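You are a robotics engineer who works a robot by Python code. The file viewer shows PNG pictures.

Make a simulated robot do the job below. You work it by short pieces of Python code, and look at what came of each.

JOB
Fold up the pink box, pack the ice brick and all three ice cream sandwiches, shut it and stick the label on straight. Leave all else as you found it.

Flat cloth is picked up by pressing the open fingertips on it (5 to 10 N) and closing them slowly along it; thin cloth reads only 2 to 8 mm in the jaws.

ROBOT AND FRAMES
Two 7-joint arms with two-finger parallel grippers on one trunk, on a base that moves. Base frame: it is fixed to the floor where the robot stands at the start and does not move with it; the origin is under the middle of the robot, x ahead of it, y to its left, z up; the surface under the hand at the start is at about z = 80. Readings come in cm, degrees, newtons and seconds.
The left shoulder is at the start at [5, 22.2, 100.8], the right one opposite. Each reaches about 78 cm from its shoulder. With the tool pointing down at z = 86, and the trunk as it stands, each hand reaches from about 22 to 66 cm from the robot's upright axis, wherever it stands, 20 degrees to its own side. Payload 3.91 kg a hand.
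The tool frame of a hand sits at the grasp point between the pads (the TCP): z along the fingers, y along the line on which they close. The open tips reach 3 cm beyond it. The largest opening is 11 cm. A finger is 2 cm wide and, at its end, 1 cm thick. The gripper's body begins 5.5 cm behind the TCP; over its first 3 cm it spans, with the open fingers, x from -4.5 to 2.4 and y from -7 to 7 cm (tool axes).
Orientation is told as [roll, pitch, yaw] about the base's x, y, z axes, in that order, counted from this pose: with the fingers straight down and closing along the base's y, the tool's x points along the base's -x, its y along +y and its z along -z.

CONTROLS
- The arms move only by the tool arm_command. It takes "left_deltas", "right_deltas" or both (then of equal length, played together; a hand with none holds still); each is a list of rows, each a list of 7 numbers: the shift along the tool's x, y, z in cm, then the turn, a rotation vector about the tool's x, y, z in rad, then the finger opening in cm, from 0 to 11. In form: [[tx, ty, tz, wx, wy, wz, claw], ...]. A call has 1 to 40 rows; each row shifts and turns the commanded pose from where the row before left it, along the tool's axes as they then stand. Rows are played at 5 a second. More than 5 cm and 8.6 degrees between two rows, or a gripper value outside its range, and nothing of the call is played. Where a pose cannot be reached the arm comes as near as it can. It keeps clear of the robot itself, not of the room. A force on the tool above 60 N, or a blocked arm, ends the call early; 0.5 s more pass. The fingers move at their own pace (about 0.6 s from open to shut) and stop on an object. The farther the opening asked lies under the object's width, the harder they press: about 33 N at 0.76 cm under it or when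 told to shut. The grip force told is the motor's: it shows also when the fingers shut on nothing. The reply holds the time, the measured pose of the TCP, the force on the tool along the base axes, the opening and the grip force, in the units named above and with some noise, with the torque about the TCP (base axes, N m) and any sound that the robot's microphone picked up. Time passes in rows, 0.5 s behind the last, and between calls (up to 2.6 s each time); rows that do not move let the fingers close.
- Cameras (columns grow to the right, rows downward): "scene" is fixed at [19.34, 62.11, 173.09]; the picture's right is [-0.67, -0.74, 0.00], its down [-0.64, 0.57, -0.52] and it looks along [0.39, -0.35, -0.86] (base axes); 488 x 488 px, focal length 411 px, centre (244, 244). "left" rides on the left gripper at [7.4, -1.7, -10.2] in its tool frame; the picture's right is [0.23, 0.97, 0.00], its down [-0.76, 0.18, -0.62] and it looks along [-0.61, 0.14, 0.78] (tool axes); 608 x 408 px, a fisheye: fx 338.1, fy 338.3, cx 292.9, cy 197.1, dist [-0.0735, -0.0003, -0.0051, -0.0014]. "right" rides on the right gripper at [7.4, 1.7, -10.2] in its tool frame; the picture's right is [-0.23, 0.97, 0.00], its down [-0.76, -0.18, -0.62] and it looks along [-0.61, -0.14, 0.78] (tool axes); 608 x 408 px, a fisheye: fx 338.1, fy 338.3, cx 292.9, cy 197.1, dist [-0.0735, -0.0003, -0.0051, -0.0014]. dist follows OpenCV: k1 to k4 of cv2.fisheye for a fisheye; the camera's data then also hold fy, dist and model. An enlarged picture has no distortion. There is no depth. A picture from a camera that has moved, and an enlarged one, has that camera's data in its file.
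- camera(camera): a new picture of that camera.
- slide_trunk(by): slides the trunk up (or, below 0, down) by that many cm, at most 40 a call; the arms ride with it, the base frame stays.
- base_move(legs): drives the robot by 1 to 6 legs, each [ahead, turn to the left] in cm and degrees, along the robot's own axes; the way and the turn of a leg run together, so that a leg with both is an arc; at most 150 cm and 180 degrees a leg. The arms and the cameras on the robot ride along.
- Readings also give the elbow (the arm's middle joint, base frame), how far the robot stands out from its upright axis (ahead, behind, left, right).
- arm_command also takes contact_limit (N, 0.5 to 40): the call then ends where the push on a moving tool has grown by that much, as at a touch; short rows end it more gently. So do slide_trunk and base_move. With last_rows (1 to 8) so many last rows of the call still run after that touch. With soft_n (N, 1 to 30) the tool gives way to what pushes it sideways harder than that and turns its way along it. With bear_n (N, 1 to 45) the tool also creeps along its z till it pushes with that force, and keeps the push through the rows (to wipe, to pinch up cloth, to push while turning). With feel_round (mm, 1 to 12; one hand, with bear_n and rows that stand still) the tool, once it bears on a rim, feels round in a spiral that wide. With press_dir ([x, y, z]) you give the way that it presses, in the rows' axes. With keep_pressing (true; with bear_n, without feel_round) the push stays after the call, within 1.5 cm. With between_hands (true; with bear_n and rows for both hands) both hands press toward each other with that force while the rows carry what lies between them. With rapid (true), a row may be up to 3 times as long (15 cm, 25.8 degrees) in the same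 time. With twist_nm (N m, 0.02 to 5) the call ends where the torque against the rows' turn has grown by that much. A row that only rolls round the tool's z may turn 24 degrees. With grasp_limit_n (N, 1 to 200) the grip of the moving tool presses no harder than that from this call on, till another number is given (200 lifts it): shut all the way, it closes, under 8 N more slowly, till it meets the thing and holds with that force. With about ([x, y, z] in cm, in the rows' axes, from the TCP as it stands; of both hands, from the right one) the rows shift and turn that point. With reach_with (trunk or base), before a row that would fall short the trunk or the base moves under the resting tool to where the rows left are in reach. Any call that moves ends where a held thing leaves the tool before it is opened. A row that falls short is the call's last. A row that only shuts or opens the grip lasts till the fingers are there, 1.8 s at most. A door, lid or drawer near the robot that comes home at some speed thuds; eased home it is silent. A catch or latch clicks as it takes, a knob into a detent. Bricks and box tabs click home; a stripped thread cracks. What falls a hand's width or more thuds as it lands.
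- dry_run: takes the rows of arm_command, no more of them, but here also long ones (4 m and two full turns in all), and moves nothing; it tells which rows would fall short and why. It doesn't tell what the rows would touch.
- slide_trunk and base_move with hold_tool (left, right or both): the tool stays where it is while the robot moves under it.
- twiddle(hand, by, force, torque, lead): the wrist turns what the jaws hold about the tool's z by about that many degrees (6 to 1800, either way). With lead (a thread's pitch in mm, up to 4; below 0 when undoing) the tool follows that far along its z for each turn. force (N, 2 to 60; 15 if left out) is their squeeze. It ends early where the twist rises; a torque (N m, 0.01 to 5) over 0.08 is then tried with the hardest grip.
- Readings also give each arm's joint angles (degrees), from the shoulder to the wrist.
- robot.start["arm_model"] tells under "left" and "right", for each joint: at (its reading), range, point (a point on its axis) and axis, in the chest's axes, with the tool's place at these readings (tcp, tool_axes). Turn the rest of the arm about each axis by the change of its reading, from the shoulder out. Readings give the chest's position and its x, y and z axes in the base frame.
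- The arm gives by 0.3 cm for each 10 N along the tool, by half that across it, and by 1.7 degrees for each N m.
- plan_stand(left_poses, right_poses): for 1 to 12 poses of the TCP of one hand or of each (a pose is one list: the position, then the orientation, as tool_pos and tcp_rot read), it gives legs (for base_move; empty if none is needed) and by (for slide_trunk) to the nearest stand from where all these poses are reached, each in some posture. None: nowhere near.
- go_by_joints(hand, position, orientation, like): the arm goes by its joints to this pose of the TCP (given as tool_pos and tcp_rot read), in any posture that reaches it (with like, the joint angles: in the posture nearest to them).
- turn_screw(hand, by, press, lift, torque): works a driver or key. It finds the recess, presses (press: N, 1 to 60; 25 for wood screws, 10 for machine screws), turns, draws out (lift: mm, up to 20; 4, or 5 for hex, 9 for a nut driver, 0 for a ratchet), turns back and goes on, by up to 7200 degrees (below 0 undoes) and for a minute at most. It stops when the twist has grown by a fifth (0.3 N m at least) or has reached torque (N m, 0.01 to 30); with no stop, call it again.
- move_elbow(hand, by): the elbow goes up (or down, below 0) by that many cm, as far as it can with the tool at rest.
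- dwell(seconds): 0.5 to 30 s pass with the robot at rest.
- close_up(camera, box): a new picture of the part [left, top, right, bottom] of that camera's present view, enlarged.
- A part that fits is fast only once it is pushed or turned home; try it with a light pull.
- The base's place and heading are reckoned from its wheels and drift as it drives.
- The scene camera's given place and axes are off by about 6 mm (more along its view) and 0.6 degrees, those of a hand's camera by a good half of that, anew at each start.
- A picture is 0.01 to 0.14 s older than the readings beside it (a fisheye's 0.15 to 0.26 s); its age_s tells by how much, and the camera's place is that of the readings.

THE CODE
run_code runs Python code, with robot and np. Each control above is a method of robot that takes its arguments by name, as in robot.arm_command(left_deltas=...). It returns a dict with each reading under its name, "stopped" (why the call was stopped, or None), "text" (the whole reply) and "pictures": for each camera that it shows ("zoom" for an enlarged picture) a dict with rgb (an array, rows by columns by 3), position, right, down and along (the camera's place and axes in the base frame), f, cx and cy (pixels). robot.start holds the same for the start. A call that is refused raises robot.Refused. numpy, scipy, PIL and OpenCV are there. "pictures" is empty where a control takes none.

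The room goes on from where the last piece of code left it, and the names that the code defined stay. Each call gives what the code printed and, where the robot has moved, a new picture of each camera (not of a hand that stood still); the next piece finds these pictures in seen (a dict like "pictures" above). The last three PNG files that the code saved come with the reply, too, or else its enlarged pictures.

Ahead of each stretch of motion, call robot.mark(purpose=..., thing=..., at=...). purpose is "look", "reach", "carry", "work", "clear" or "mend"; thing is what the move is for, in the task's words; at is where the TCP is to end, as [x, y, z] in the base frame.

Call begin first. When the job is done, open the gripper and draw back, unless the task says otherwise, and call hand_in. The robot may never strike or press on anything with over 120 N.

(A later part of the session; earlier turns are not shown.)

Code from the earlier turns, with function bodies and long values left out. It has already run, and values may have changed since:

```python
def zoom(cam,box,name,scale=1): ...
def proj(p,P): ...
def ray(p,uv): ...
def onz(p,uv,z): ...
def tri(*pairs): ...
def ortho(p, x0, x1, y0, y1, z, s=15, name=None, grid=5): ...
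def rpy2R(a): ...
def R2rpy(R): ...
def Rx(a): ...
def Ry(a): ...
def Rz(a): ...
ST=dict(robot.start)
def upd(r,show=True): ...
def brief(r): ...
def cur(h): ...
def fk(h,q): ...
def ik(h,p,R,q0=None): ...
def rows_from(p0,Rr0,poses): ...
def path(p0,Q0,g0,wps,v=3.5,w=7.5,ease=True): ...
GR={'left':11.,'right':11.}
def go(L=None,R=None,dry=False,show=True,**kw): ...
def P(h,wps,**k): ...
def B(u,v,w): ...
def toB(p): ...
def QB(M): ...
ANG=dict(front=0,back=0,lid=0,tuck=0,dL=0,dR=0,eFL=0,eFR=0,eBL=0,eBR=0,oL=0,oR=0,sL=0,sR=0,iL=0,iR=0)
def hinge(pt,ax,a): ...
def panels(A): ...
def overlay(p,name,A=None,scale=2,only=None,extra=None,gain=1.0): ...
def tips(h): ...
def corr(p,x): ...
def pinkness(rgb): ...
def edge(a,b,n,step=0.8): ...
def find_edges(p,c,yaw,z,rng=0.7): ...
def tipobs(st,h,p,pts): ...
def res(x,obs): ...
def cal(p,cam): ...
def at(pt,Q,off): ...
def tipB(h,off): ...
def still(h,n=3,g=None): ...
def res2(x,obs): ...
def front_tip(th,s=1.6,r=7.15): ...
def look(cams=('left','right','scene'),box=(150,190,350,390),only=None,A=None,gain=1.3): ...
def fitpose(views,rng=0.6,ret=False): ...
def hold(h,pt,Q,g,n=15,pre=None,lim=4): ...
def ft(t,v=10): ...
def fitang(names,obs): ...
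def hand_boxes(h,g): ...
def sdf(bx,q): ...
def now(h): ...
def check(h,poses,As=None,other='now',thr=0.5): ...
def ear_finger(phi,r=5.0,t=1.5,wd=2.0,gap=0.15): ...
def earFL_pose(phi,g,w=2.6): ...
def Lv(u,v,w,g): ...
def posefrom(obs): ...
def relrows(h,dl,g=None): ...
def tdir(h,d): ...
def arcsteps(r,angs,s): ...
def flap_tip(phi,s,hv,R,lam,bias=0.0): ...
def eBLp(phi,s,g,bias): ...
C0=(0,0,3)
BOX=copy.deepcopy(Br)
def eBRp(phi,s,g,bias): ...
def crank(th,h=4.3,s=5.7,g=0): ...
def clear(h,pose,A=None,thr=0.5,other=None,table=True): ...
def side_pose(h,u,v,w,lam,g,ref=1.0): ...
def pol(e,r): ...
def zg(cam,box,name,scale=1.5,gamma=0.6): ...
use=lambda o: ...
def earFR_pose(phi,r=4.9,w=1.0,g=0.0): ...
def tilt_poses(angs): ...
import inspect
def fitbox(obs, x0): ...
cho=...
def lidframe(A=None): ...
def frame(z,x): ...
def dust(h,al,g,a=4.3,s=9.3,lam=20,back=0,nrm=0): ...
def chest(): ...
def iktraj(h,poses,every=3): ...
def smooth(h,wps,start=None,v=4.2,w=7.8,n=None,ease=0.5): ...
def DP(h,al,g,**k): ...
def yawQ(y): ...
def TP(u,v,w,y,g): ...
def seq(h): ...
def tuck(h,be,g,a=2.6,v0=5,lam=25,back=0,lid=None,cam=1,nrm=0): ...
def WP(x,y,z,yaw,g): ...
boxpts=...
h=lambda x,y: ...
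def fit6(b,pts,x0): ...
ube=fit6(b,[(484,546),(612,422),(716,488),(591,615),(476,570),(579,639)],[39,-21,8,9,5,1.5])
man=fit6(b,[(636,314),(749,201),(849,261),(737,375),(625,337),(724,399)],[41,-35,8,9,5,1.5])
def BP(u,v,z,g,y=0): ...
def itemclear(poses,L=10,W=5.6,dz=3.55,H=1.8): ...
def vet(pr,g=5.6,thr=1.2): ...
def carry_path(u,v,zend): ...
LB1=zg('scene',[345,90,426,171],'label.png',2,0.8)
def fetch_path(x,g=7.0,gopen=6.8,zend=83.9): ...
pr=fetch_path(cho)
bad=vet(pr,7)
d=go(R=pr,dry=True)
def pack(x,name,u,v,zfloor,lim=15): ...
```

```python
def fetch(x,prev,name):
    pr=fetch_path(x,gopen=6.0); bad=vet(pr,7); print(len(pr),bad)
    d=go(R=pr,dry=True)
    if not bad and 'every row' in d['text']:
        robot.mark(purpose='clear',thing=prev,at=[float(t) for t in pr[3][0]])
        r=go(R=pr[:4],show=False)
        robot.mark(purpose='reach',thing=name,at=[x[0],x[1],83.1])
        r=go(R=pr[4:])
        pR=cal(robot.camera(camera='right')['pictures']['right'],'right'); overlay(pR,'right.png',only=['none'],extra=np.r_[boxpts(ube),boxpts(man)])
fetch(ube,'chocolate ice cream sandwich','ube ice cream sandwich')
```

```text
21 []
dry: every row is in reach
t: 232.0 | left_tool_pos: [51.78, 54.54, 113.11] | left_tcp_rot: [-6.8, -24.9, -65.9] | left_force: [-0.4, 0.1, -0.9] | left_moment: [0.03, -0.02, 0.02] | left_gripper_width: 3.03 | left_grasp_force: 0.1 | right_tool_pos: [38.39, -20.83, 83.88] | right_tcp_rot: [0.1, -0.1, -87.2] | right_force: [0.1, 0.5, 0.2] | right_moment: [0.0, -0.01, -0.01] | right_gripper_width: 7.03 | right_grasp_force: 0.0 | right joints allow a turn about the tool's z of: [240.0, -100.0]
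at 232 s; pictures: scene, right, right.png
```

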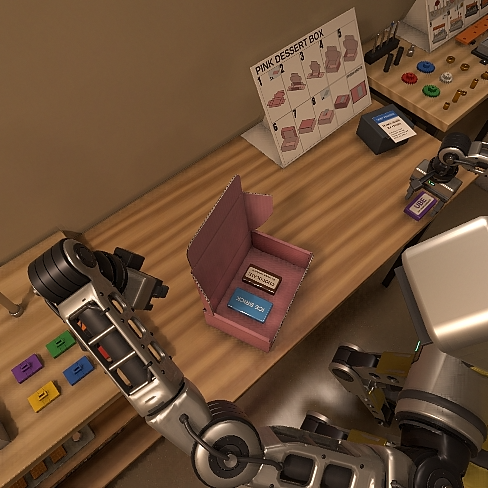

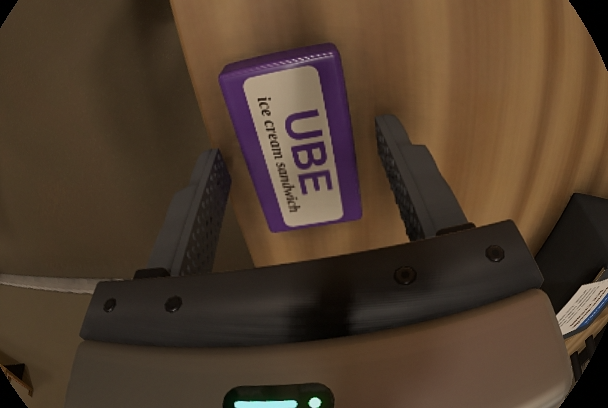

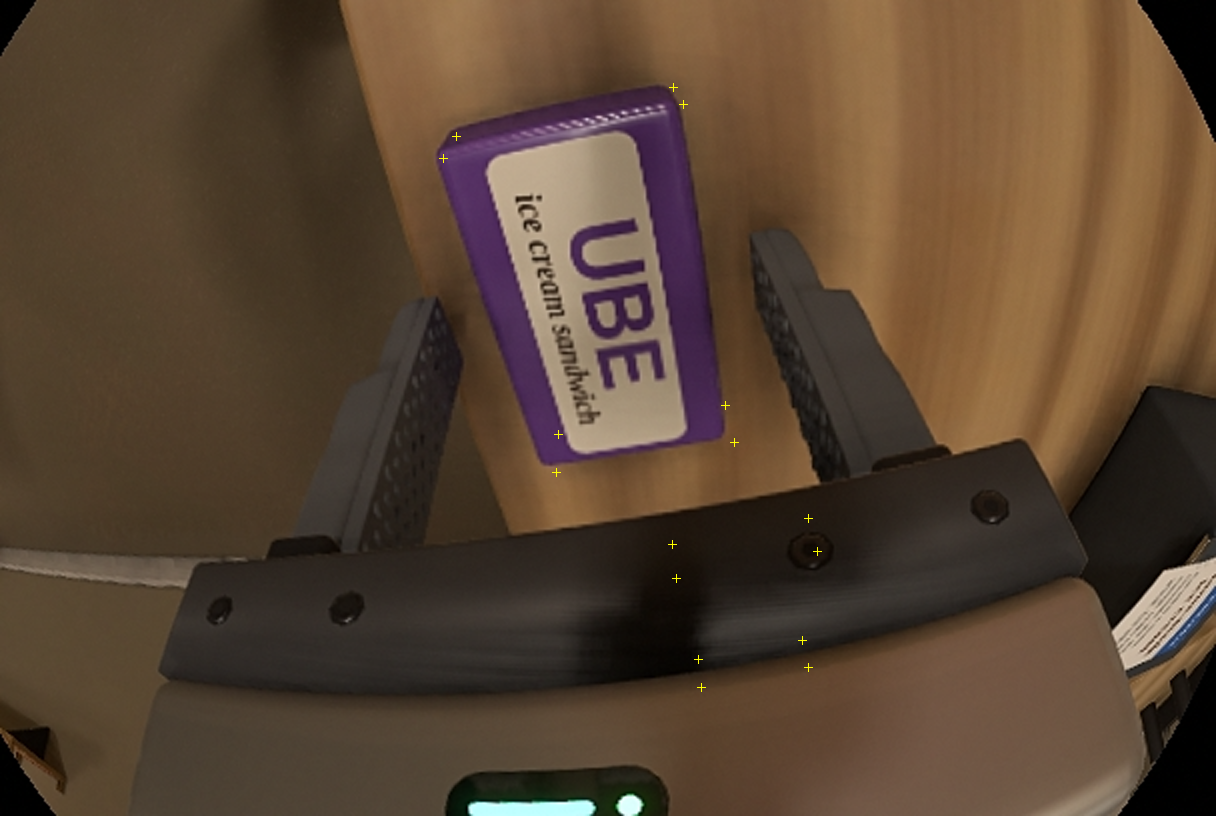

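```python
LBR=[zg('right',[480,150,608,350],'lbr.png',1.2)]
ube[0]-=0.12; ube[1]+=0.1
pack(ube,'ube ice cream sandwich',1.0,3.85,1.85)
```

```text
t: 234.2 | left_tool_pos: [51.78, 54.54, 113.11] | left_tcp_rot: [-6.8, -24.9, -65.9] | left_force: [1.0, 0.1, 0.0] | left_mean force: [0.11, -0.07, 0.09] | left_moment: [0.0, 0.01, 0.0] | left_gripper_width: 3.03 | left_grasp_force: 0.1 | right_tool_pos: [38.42, -20.74, 83.06] | right_tcp_rot: [-0.2, 0.2, -86.6] | right_force: [-0.3, 0.5, -0.4] | right_mean force: [-0.18, -0.47, 0.2] | right_moment: [0.0, 0.01, -0.01] | right_gripper_width: 4.96 | right_grasp_force: 12.5 | right joints allow a turn about the tool's z of: [250.0, -100.0]
20 []
t: 239.2 | left_tool_pos: [51.79, 54.54, 113.11] | left_tcp_rot: [-6.8, -24.9, -65.9] | left_force: [-1.0, -0.1, 0.7] | left_moment: [0.0, 0.01, 0.04] | left_gripper_width: 3.03 | left_grasp_force: 0.1 | right_tool_pos: [48.4, 34.83, 85.68] | right_tcp_rot: [-0.2, 0.0, 21.2] | right_force: [-0.2, -0.1, -0.3] | right_moment: [-0.03, -0.01, 0.0] | right_gripper_width: 4.96 | right_grasp_force: 12.6 | right joints allow a turn about the tool's z of: [280.0, -60.0]
t: 240.7 | left_tool_pos: [51.78, 54.55, 113.1] | left_tcp_rot: [-6.8, -24.9, -65.9] | left_force: [0.9, 0.7, 0.2] | left_moment: [0.05, -0.01, 0.02] | left_gripper_width: 3.03 | left_grasp_force: 0.0 | right_tool_pos: [48.45, 35.03, 84.87] | right_tcp_rot: [-0.2, 0.0, 21.2] | right_force: [0.8, 0.7, -0.2] | right_moment: [-0.02, 0.01, 0.02] | right_gripper_width: 4.94 | right_grasp_force: 12.8 | right joints allow a turn about the tool's z of: [280.0, -60.0] | stopped in row 5 (right hand): the force on the tool changed by as much as was asked; the commanded pose now lies on the row's line, as far along as the tool got
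[1.1  3.84 1.84]
at 241 s; pictures: scene, right, lbr.png
```

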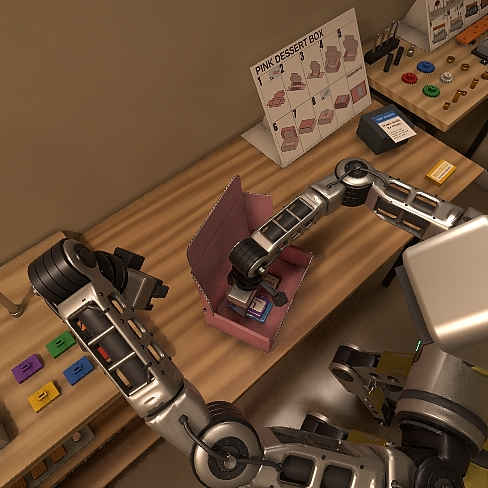

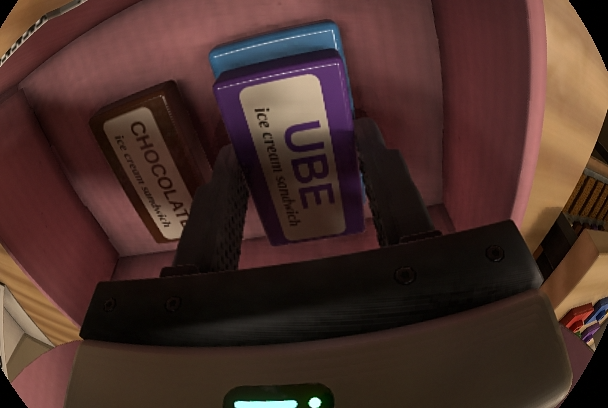

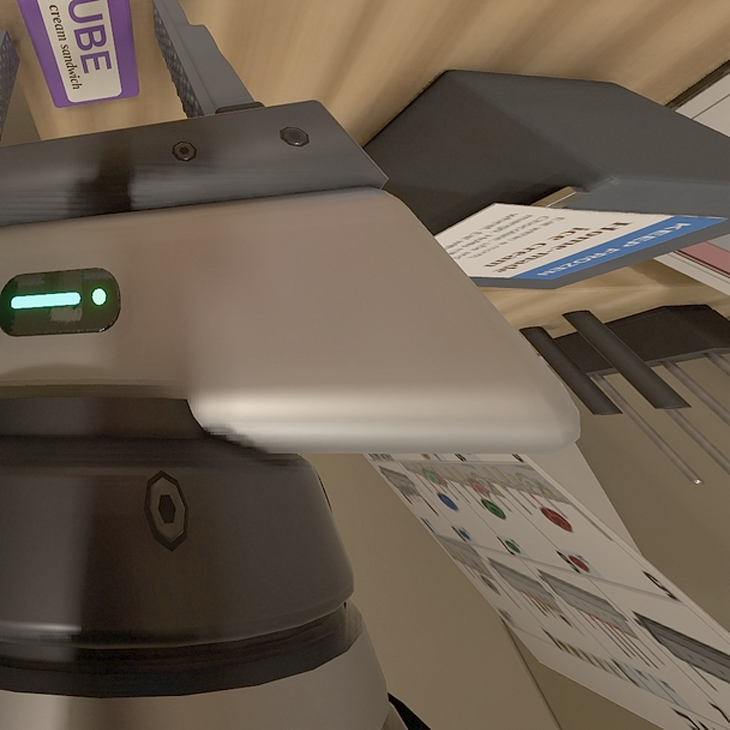

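```python
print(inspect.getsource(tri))
k=1.2
for n,s_,r_ in(('nearL',(612,636),(494,203)),('farL',(330,338),(730,218)),('farR',(576,245),(547,281))):
    print(n,tri([(LB1,h(*s_)),(LBR[0],(r_[0]/k,r_[1]/k))]))
```

```text
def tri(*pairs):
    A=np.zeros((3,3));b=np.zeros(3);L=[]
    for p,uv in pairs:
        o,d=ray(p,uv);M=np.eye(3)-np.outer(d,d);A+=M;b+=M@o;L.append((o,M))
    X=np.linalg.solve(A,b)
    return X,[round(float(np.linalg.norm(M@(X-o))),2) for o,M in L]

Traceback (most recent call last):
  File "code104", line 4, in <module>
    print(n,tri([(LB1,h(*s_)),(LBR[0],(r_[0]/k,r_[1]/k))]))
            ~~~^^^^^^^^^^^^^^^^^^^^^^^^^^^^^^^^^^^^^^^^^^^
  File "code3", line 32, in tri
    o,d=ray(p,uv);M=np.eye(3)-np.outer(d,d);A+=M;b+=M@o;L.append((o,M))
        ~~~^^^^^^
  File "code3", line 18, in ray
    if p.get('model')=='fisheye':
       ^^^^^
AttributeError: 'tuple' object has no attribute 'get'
at 241 s; pictures: none, as the robot has not moved
```

```python
LC={}
for n,s_,r_ in(('nearL',(612,636),(494,203)),('farL',(330,338),(730,218)),('farR',(576,245),(547,281))):
    LC[n],e=tri((LB1,h(*s_)),(LBR[0],(r_[0]/k,r_[1]/k))); print(n,LC[n],e)
print(np.linalg.norm(LC['nearL']-LC['farL']),np.linalg.norm(LC['farR']-LC['farL']))
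for z in(87.5,88,88.5,89):
    c=[onz(LB1,h(*p),z) for p in((612,636),(330,338),(576,245),(865,533))]
    print(z,np.round(c,2).tolist(),[round(float(np.linalg.norm(c[i]-c[(i+1)%4])),2) for i in range(4)])
print([onz(LB1,h(*p),80).round(2) for p in((132,525),(380,788),(748,640))])
```

```text
nearL [ 55.56 -28.77  87.05] [0.18, 0.18]
farL [ 66.54 -31.62  87.25] [0.2, 0.2]
farR [ 64.43 -39.03  87.32] [0.37, 0.37]
11.344862993832026 7.7108064821559665
87.5 [[55.41, -28.07, 87.5], [66.41, -31.08, 87.5], [64.46, -38.37, 87.5], [53.49, -35.41, 87.5]] [11.4, 7.55, 11.36, 7.59]
88 [[55.21, -27.55, 88.0], [66.14, -30.53, 88.0], [64.2, -37.79, 88.0], [53.29, -34.85, 88.0]] [11.33, 7.51, 11.29, 7.55]
88.5 [[55.0, -27.02, 88.5], [65.86, -29.99, 88.5], [63.94, -37.2, 88.5], [53.1, -34.28, 88.5]] [11.26, 7.47, 11.23, 7.5]
89 [[54.79, -26.5, 89.0], [65.59, -29.45, 89.0], [63.67, -36.62, 89.0], [52.9, -33.71, 89.0]] [11.2, 7.42, 11.16, 7.46]
[array([ 69.42, -29.75,  80.  ]), array([ 59.14, -27.27,  80.  ]), array([ 56.12, -38.47,  80.  ])]
at 241 s; pictures: none, as the robot has not moved
```

```python
man[0]-=0.12; man[1]+=0.1
fetch(man,'ube ice cream sandwich','mango ice cream sandwich')
LBR.append(zg('right',[440,60,608,330],'lbr.png',1.4))
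```

```text
25 []
dry: every row is in reach
t: 247.5 | left_tool_pos: [51.77, 54.54, 113.14] | left_tcp_rot: [-6.8, -24.9, -65.9] | left_force: [0.3, -0.4, 0.2] | left_moment: [-0.01, 0.01, 0.0] | left_gripper_width: 3.03 | left_grasp_force: 0.1 | right_tool_pos: [41.44, -35.19, 83.41] | right_tcp_rot: [-0.4, 0.2, -86.3] | right_force: [0.1, -0.3, -0.7] | right_moment: [0.03, -0.02, 0.01] | right_gripper_width: 7.04 | right_grasp_force: 0.1 | right joints allow a turn about the tool's z of: [270.0, -70.0]
at 247 s; pictures: scene, right, right.png, lbr.png
```

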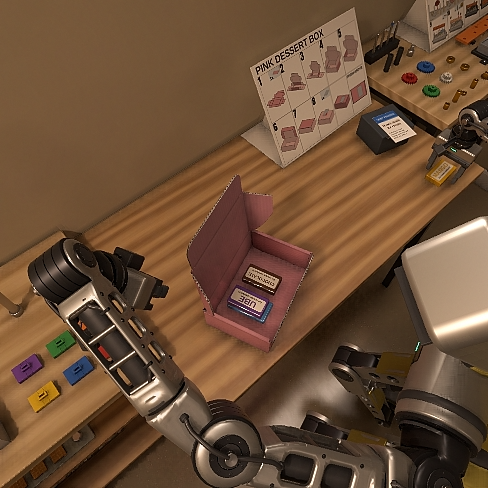

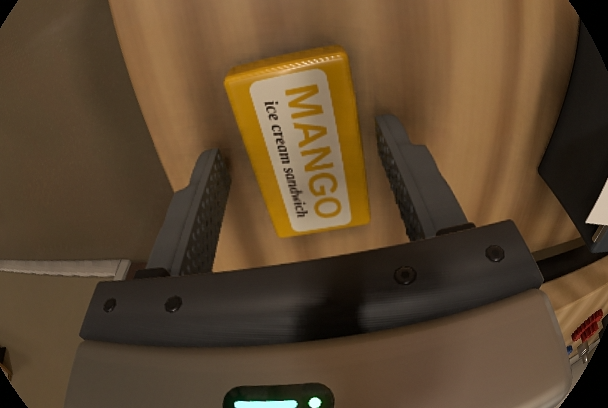

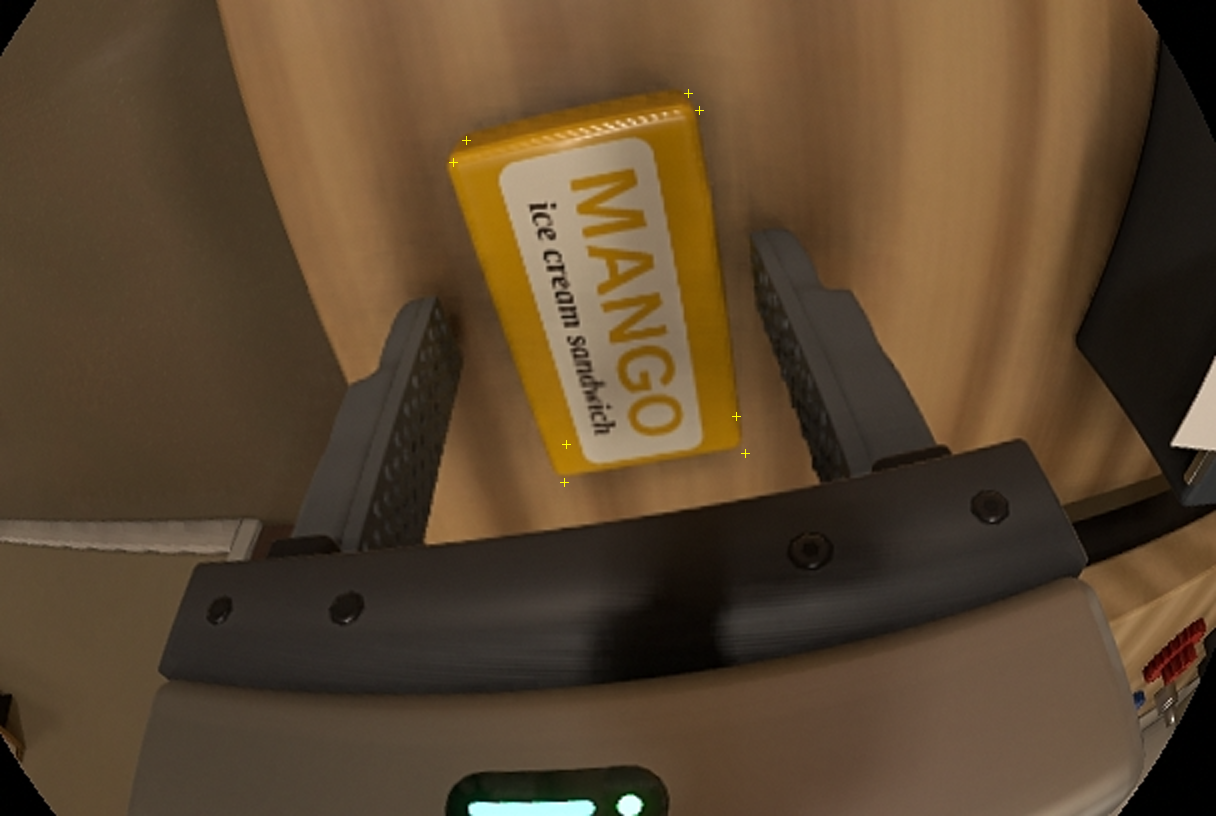

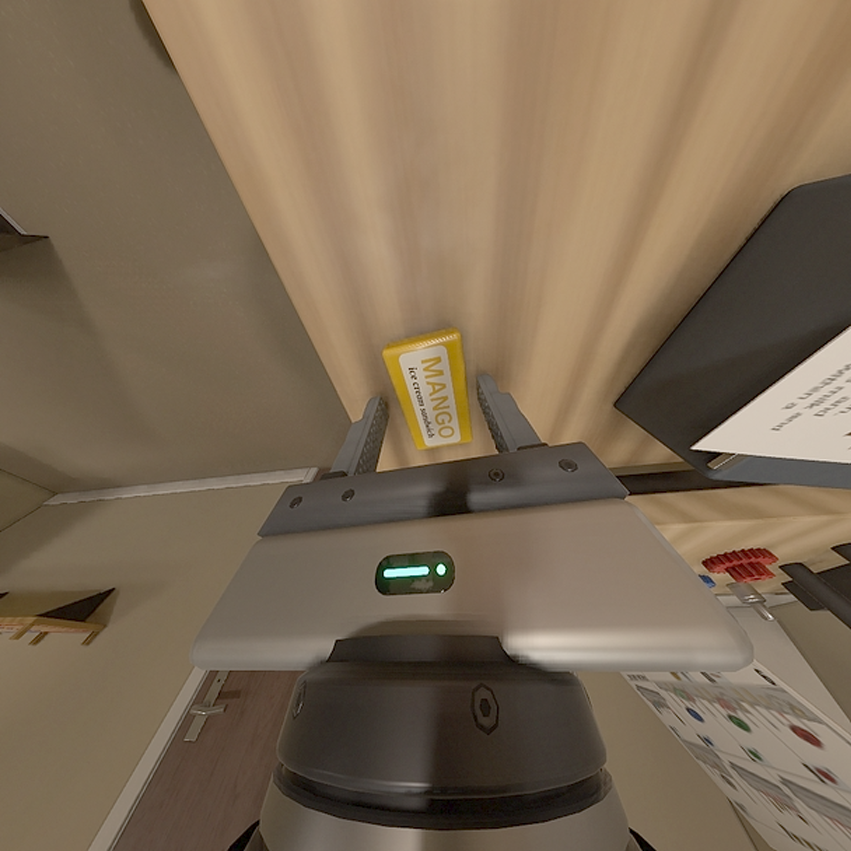

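```python
print('nearR',tri((LB1,h(865,533)),(LBR[1],(690/1.4,448/1.4))))
pack(man,'mango ice cream sandwich',1.05,-3.75,2.1)
```

```text
nearR (array([ 53.78, -36.23,  86.75]), [0.02, 0.02])
t: 249.6 | left_tool_pos: [51.78, 54.54, 113.11] | left_tcp_rot: [-6.8, -24.9, -65.9] | left_force: [1.0, -1.2, 0.5] | left_mean force: [-0.1, 0.07, -0.19] | left_moment: [-0.01, 0.02, -0.01] | left_gripper_width: 3.03 | left_grasp_force: 0.0 | right_tool_pos: [41.82, -35.49, 83.27] | right_tcp_rot: [0.2, 0.1, -86.7] | right_force: [-0.8, -0.2, 0.5] | right_mean force: [0.09, 0.0, 0.05] | right_moment: [0.01, 0.01, -0.03] | right_gripper_width: 4.92 | right_grasp_force: 12.9 | right joints allow a turn about the tool's z of: [270.0, -70.0]
23 []
t: 254.7 | left_tool_pos: [51.78, 54.54, 113.12] | left_tcp_rot: [-6.8, -24.9, -65.9] | left_force: [0.2, -0.5, 0.0] | left_moment: [0.02, 0.04, 0.02] | left_gripper_width: 3.03 | left_grasp_force: 0.0 | right_tool_pos: [51.01, 28.1, 86.02] | right_tcp_rot: [0.0, -0.3, 21.3] | right_force: [0.2, 0.1, -0.6] | right_moment: [0.04, 0.03, -0.02] | right_gripper_width: 4.92 | right_grasp_force: 12.6 | right joints allow a turn about the tool's z of: [290.0, -50.0]
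t: 256.0 | left_tool_pos: [51.78, 54.54, 113.11] | left_tcp_rot: [-6.8, -24.9, -65.9] | left_force: [0.4, 0.2, 0.4] | left_moment: [0.01, -0.04, -0.02] | left_gripper_width: 3.03 | left_grasp_force: 0.1 | right_tool_pos: [50.85, 27.97, 85.37] | right_tcp_rot: [0.0, -0.2, 21.3] | right_force: [0.1, -0.4, -0.3] | right_moment: [-0.01, 0.07, 0.03] | right_gripper_width: 4.92 | right_grasp_force: 13.0 | right joints allow a turn about the tool's z of: [290.0, -50.0] | stopped in row 4 (right hand): the force on the tool changed by as much as was asked; the commanded pose now lies on the row's line, as far along as the tool got
[ 0.8  -3.6   2.34]
at 256 s; pictures: scene, right
```

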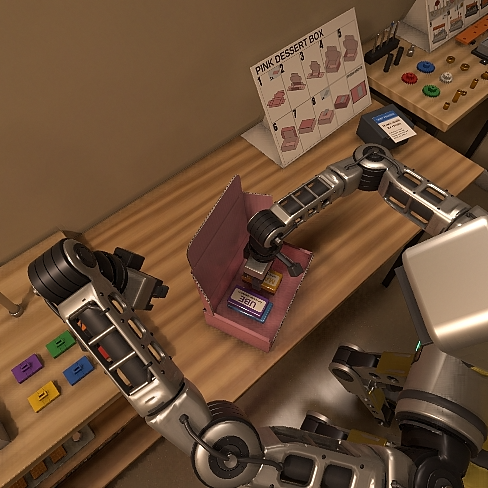

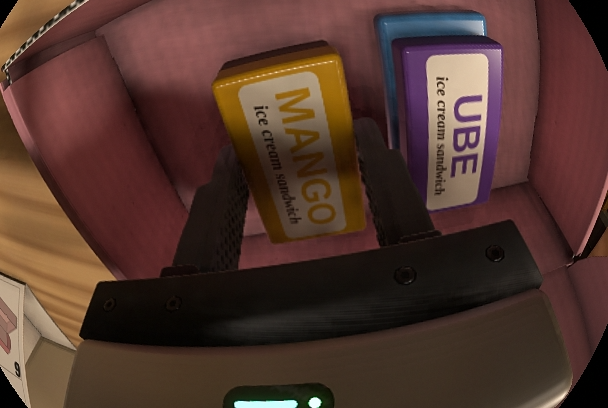

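```python
def cage(h,phi,sA,g=5.0,vB=10.95,gam=30,lean=10,off=0.0):
    """finger A's front corner lies on the lid's outer face at sA (off: gap), finger B's inner corner at |v|=vB"""
    sg=1 if h=='left' else -1; A=dict(ANG); A['lid']=180-phi-A['back']; H,sh,dh=lidframe(A); ga=np.radians(gam)
    Ml=Rx(-sg*lean)
    c=Ml@np.array([-np.cos(ga),sg*np.sin(ga),0]); pin=Ml@np.array([-np.sin(ga),-sg*np.cos(ga),0]); z=Ml@np.array([0,0,-1.])
    KA=H+sA*sh-(0.15+off)*dh; KA[1]=sg*vB-g*c[1]
    Q=frame(z,-pin if h=='left' else pin)
    return (at(KA+c*g/2-pin*1.0,Q,C0),Q,g)
def lidA(phi,**k): return dict(ANG,lid=180-phi-ANG['back'],**k)
p,Q,_=now('right'); tb=toB(p)
RW=cage('right',96,14.3,g=6.5,vB=17.0,off=1.2)
pre=[(p,Q,6.0),(p+np.array([0,0,0.15]),Q,6.0),(p+np.array([0,0,1.2]),Q,6.0)]
pr=pre+smooth('right',[BP(tb[0]-0.2,tb[1],90,6),TP(-1.5,-7,13,-12,6),TP(-1,-15,20,-32,6.3),RW],start=pre[-1])
pl=smooth('left',[tuck('left',0,3.5,back=7.5,v0=8),tuck('left',0,3.5,back=5.5,v0=5.3),tuck('left',0,3.5,back=2.5)],n=len(pr)-3); pl=[now('left')]*3+pl
print(len(pl),len(pr),R2rpy(RW[1]),tipB('left',C0))
bad=[(i,clear('left',a_,None,0.9,b_),[x for x in clear('right',b_,None,0.9) if 'base' not in x]) for i,(a_,b_) in enumerate(zip(pl,pr))]; bad=[x for x in bad if x[1] or x[2]]; print(bad)
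d=go(L=pl,R=pr,dry=True)
for phi,sA in((96,11.5),(85,10.5),(70,9),(60,8.2),(50,7.5),(40,7),(30,6.7)):
    A=lidA(phi,dL=92,dR=92,tuck=57); l=cage('left',phi,sA); r_=cage('right',phi,sA)
    print(phi,clear('left',l,A,0.5,r_),clear('right',r_,A,0.5))
```

```text
14 14 [  5.04   8.65 -38.4 ] [10.98 19.56 30.38]
[(10, [], ['tip+/dR 0.22']), (11, [], ['tip+/dR 0.34'])]
dry: every row is in reach
96 ['tip+/lid -0.04', 'fing+/lid -0.11', 'fing+/tuck -0.17', 'tip-/dL 0.07', 'fing-/dL 0.36'] ['tip+/lid 0.05', 'fing+/lid -0.15', 'fing+/tuck -0.17', 'tip-/dR 0.03', 'fing-/dR 0.36']
85 ['tip+/lid 0.20', 'fing+/lid 0.37', 'tip-/dL 0.15', 'fing-/dL 0.34'] ['tip+/lid 0.21', 'fing+/lid 0.43', 'tip-/dR 0.02', 'fing-/dR 0.41']
70 ['tip+/lid 0.20', 'tip-/dL 0.01', 'fing-/dL 0.38'] ['tip+/lid 0.21', 'tip-/dR 0.06', 'fing-/dR 0.32']
60 ['tip+/lid 0.28', 'tip-/dL 0.07', 'fing-/dL 0.33'] ['tip+/lid 0.25', 'tip-/dR -0.02', 'fing-/dR 0.35']
50 ['tip+/lid 0.20', 'tip-/dL 0.04', 'fing-/dL 0.27'] ['tip+/lid 0.20', 'tip-/dR 0.00', 'fing-/dR 0.35']
40 ['tip+/lid 0.20', 'fing-/lid 0.47', 'tip-/dL -0.02', 'fing-/dL 0.28'] ['tip+/lid 0.19', 'fing-/lid 0.47', 'tip-/dR 0.02', 'fing-/dR 0.29']
30 ['tip+/lid 0.20', 'tip-/lid 0.49', 'fing-/lid 0.30', 'tip-/dL 0.05', 'fing-/dL 0.29'] ['tip+/lid 0.20', 'tip-/lid 0.49', 'fing-/lid 0.30', 'tip-/dR 0.02', 'fing-/dR 0.29']
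at 256 s; pictures: scene
```

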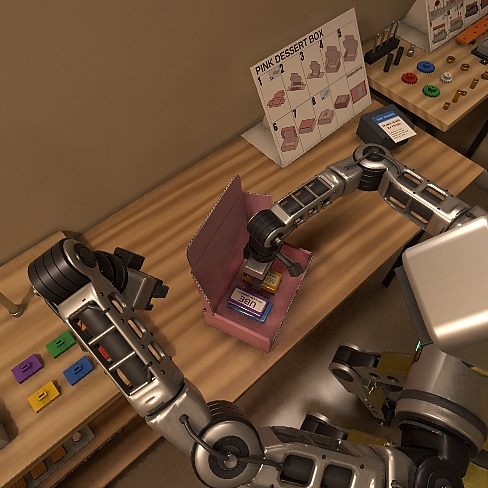

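```python
pr=pre+smooth('right',[BP(tb[0]-0.2,tb[1],90,6),TP(-1.5,-7,14,-12,6),TP(-0.5,-15.5,22.5,-32,6.3),RW],start=pre[-1])
pl=smooth('left',[tuck('left',0,3.5,back=7.5,v0=8),tuck('left',0,3.5,back=5.5,v0=5.3),tuck('left',0,3.5,back=2.5)],n=len(pr)-3); pl=[now('left')]*3+pl
bad=[(i,clear('left',a_,None,0.9,b_),[x for x in clear('right',b_,None,0.9) if 'base' not in x]) for i,(a_,b_) in enumerate(zip(pl,pr))]; bad=[x for x in bad if x[1] or x[2]]; print(len(pr),len(pl),bad)
if not bad:
    robot.mark(purpose='clear',thing='mango ice cream sandwich',at=[float(t) for t in pr[3][0]])
    r=go(R=pr[:4],show=False)
    robot.mark(purpose='reach',thing='pink box tuck flap',at=[float(t) for t in tuck('left',0,0)[0]])
    r=go(L=pl[4:],R=pr[4:])
    V=look(box=(150,165,350,365))
```

```text
15 15 []
t: 260.2 | left_tool_pos: [56.11, 41.7, 110.35] | left_tcp_rot: [-6.8, -25.0, -65.8] | left_force: [-0.6, -0.1, 0.0] | left_moment: [-0.01, 0.02, 0.01] | left_gripper_width: 3.52 | left_grasp_force: 0.0 | right_tool_pos: [62.92, 18.35, 103.88] | right_tcp_rot: [5.0, 8.9, -38.4] | right_force: [-0.1, 0.6, -0.1] | right_moment: [0.0, 0.02, -0.01] | right_gripper_width: 6.47 | right_grasp_force: 0.1 | left joints allow a turn about the tool's z of: [130.0, -220.0] | right joints allow a turn about the tool's z of: [270.0, -80.0]
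at 260 s; pictures: scene, right, left, left.png, right.png, scene.png
```

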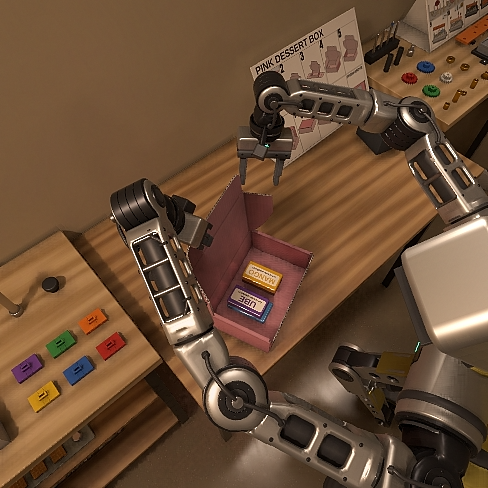

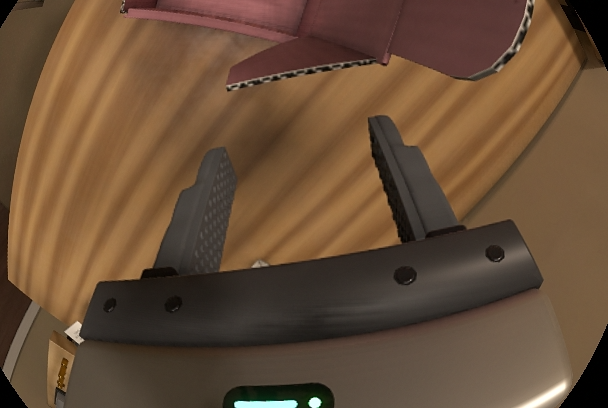

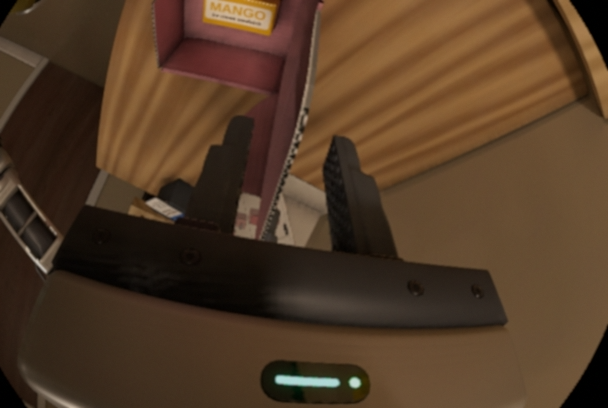

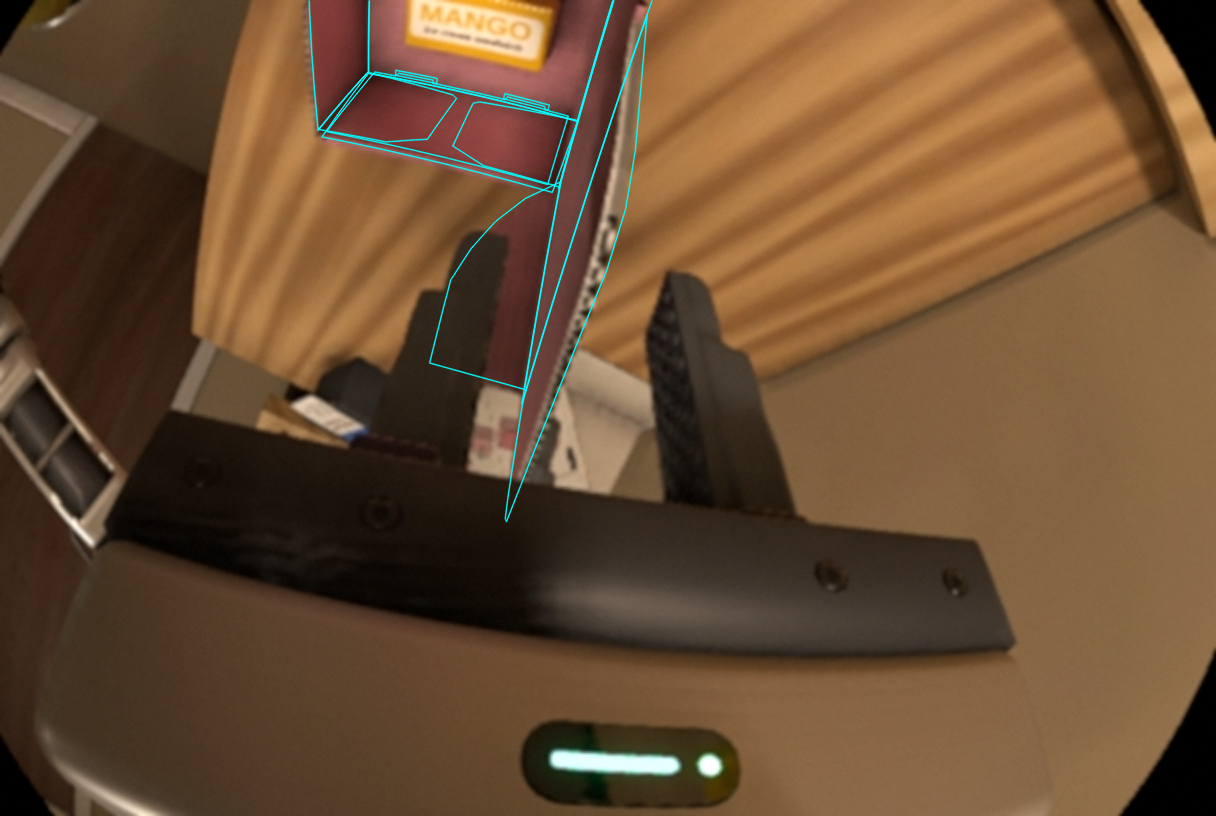

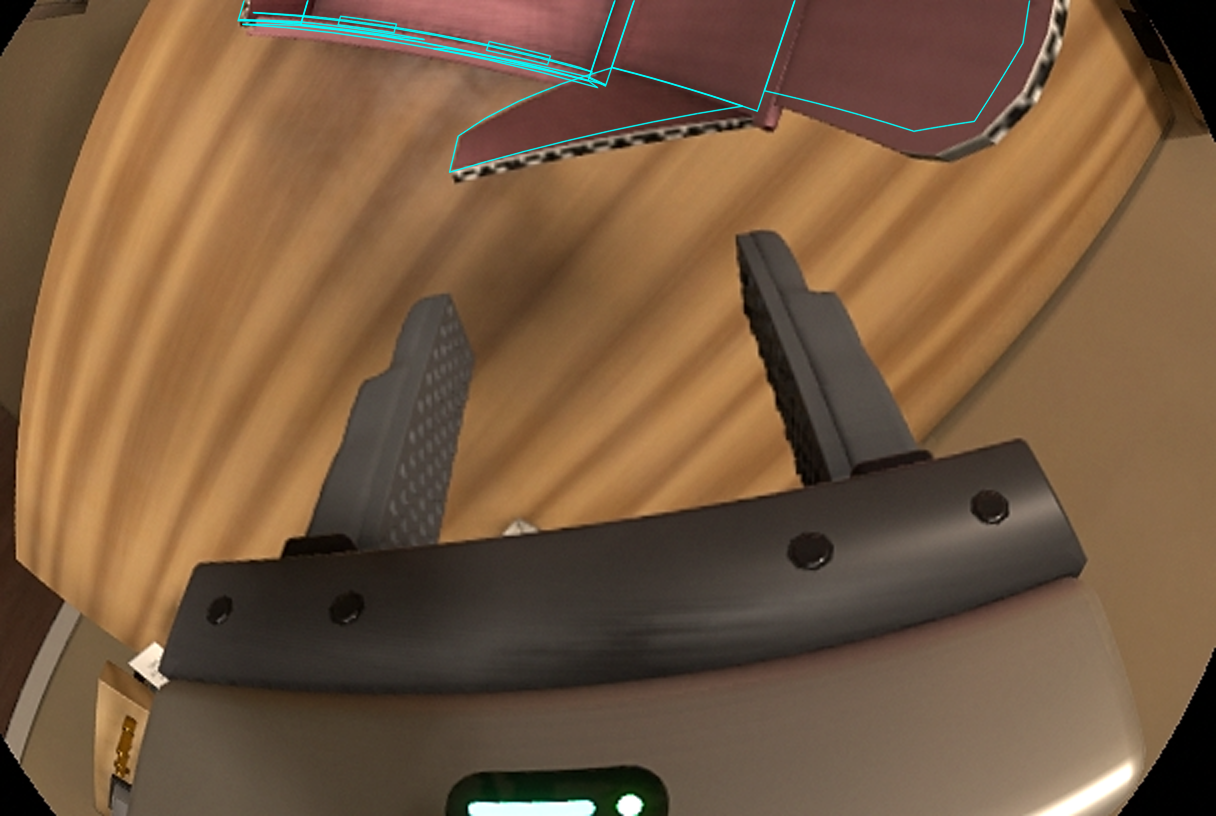

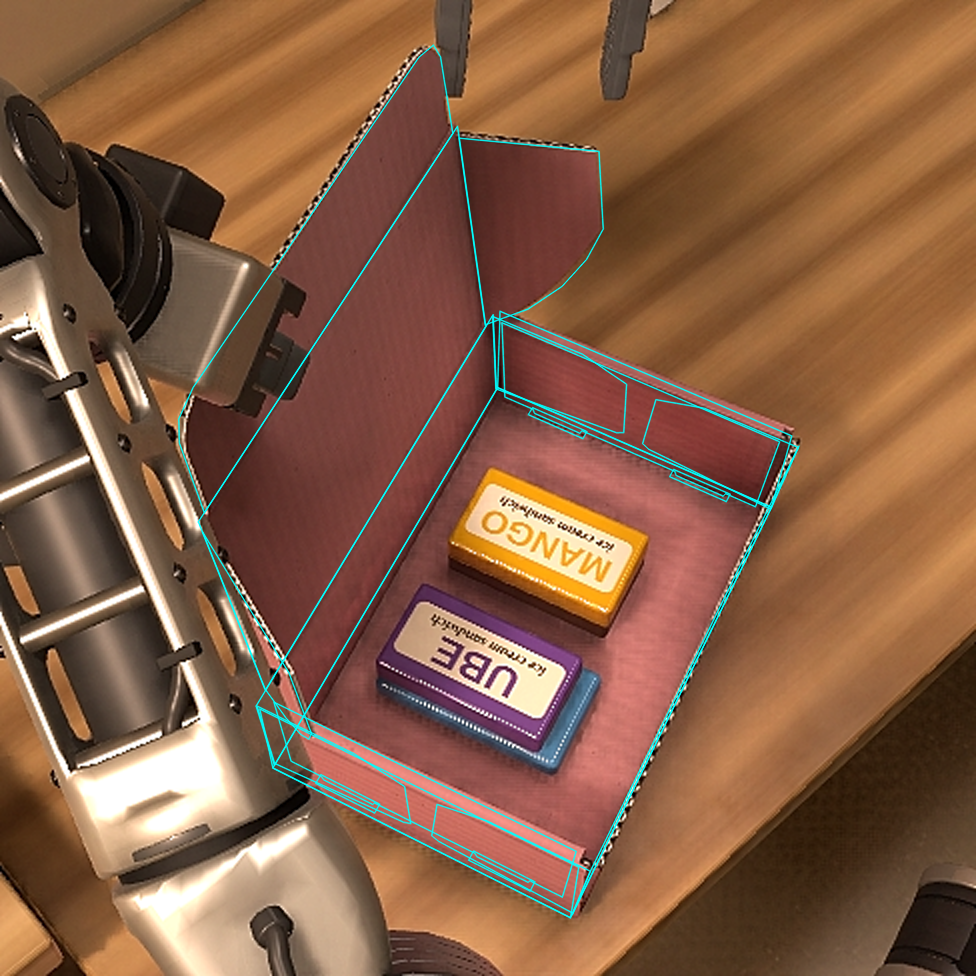

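```python
BOX['c']=BOX['c']+Rz(BOX['yaw'])@np.array([0,-0.2,0]); BOX['yaw']+=0.3; ANG['lid']=-3.2
def TK(be,g,back=0,lid=None): return tuck('left',be,g,lid=(-3.0+min(be,50)/50*10) if lid is None else lid,back=back,v0=5.2)
bes=[3,8,14,21,28,35,42,49,56,63,70,77,84,91,98,104,109,112,113,113,113,113]
pl=[TK(0,2.2,1.2),TK(0,1.0,0.2),TK(0,0),TK(0,0),TK(0,0)]+[TK(b_,0) for b_ in bes]
bad=[(b_,[x for x in clear('left',TK(b_,0.3),dict(ANG,tuck=b_,lid=-3+min(b_,50)/5),1.0,now('right')) if '/tuck' not in x]) for b_ in bes]; bad=[x for x in bad if x[1]]; print(bad)
d=go(L=pl,dry=True)
if not bad and 'every row' in d['text']:
    robot.mark(purpose='work',thing='pink box tuck flap',at=[float(t) for t in pl[-1][0]])
    r=go(L=pl[:13],grasp_limit_n=22)
    ANG.update(tuck=49,lid=6.8); V=look(cams=('right','scene'),box=(150,165,350,365))
```

```text
[]
dry: every row is in reach
t: 263.3 | left_tool_pos: [49.09, 37.81, 105.78] | left_tcp_rot: [56.0, -14.4, -89.1] | left_force: [-0.1, -0.7, 4.0] | left_moment: [-0.02, 0.12, 0.09] | left_gripper_width: 0.25 | left_grasp_force: 20.6 | right_tool_pos: [62.9, 18.34, 103.9] | right_tcp_rot: [5.1, 8.8, -38.4] | right_force: [0.7, 0.3, -0.1] | right_moment: [-0.02, 0.0, 0.01] | right_gripper_width: 6.47 | right_grasp_force: 0.1 | left joints allow a turn about the tool's z of: [210.0, -240.0]
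at 263 s; pictures: scene, left, right.png, scene.png
```

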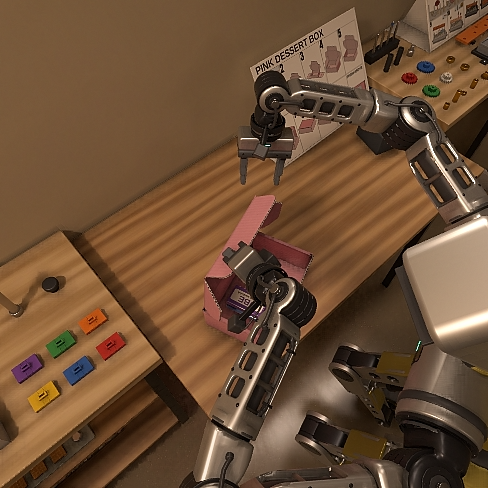

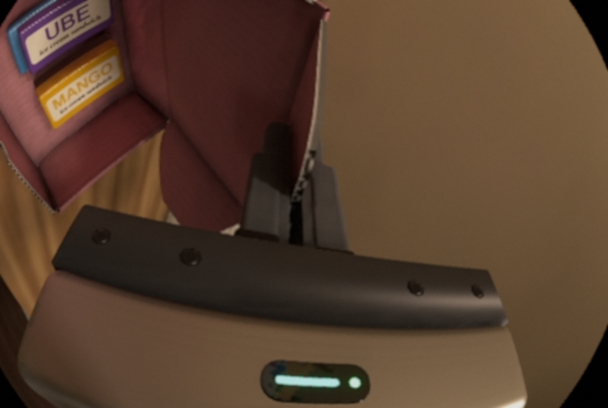

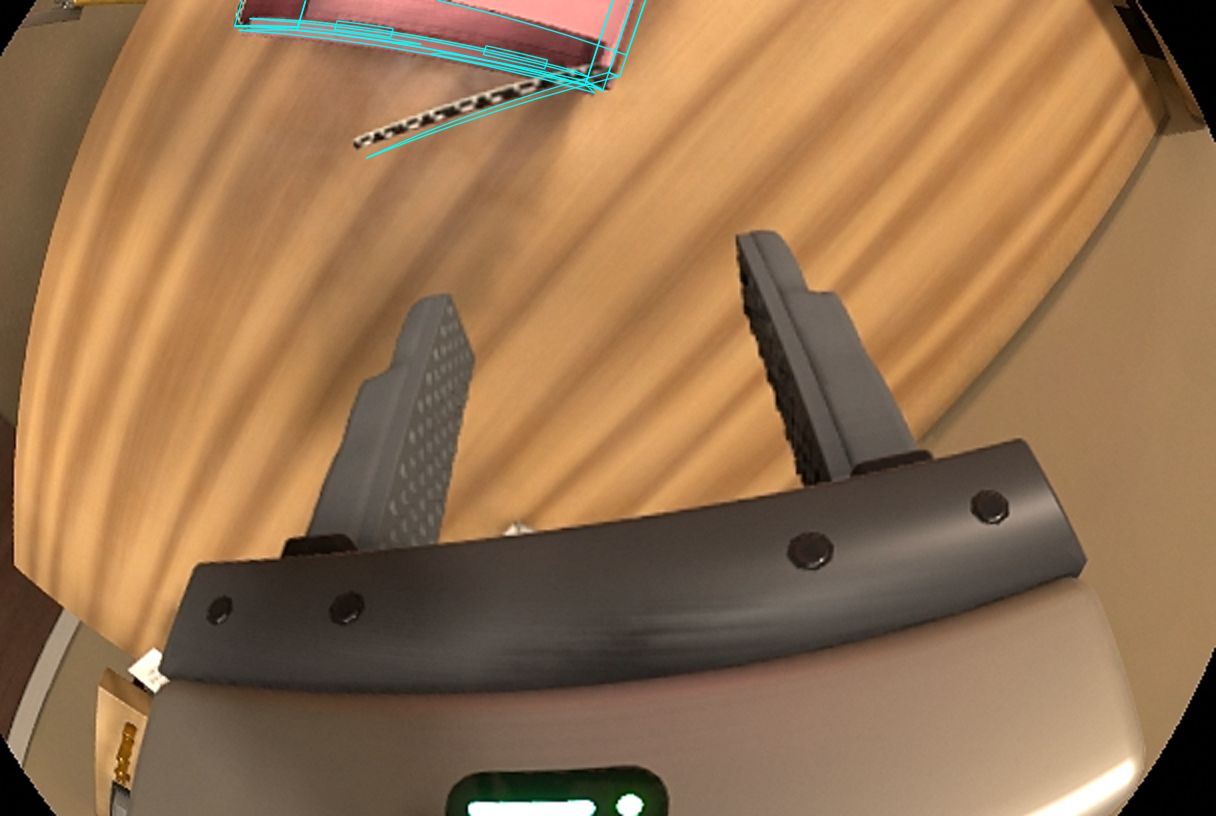

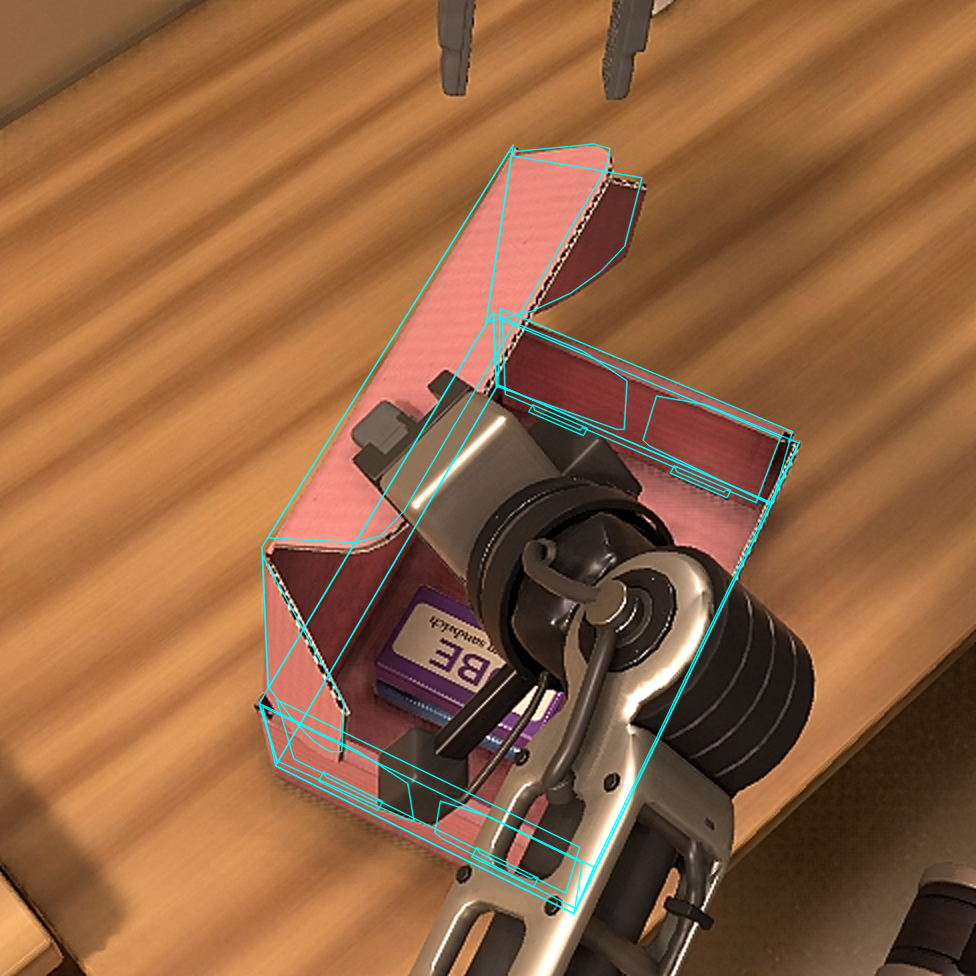

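```python
r=go(L=pl[13:])
ANG.update(tuck=113,lid=7); V=look(cams=('left','scene'),box=(150,165,350,365))
```

```text
t: 266.1 | left_tool_pos: [48.76, 37.83, 100.27] | left_tcp_rot: [115.6, 11.4, -91.1] | left_force: [-0.8, -0.3, 6.1] | left_mean force: [-0.92, 0.17, 6.17] | left_moment: [0.14, -0.04, -0.12] | left_gripper_width: 0.25 | left_grasp_force: 20.2 | right_tool_pos: [62.96, 18.35, 104.06] | right_tcp_rot: [5.1, 8.8, -38.4] | right_force: [-0.4, 0.2, 0.5] | right_mean force: [0.37, 0.04, 0.21] | right_moment: [0.01, 0.01, 0.01] | right_gripper_width: 6.47 | right_grasp_force: 0.1 | left joints allow a turn about the tool's z of: [210.0, -270.0]
at 266 s; pictures: scene, left, left.png, scene.png
```

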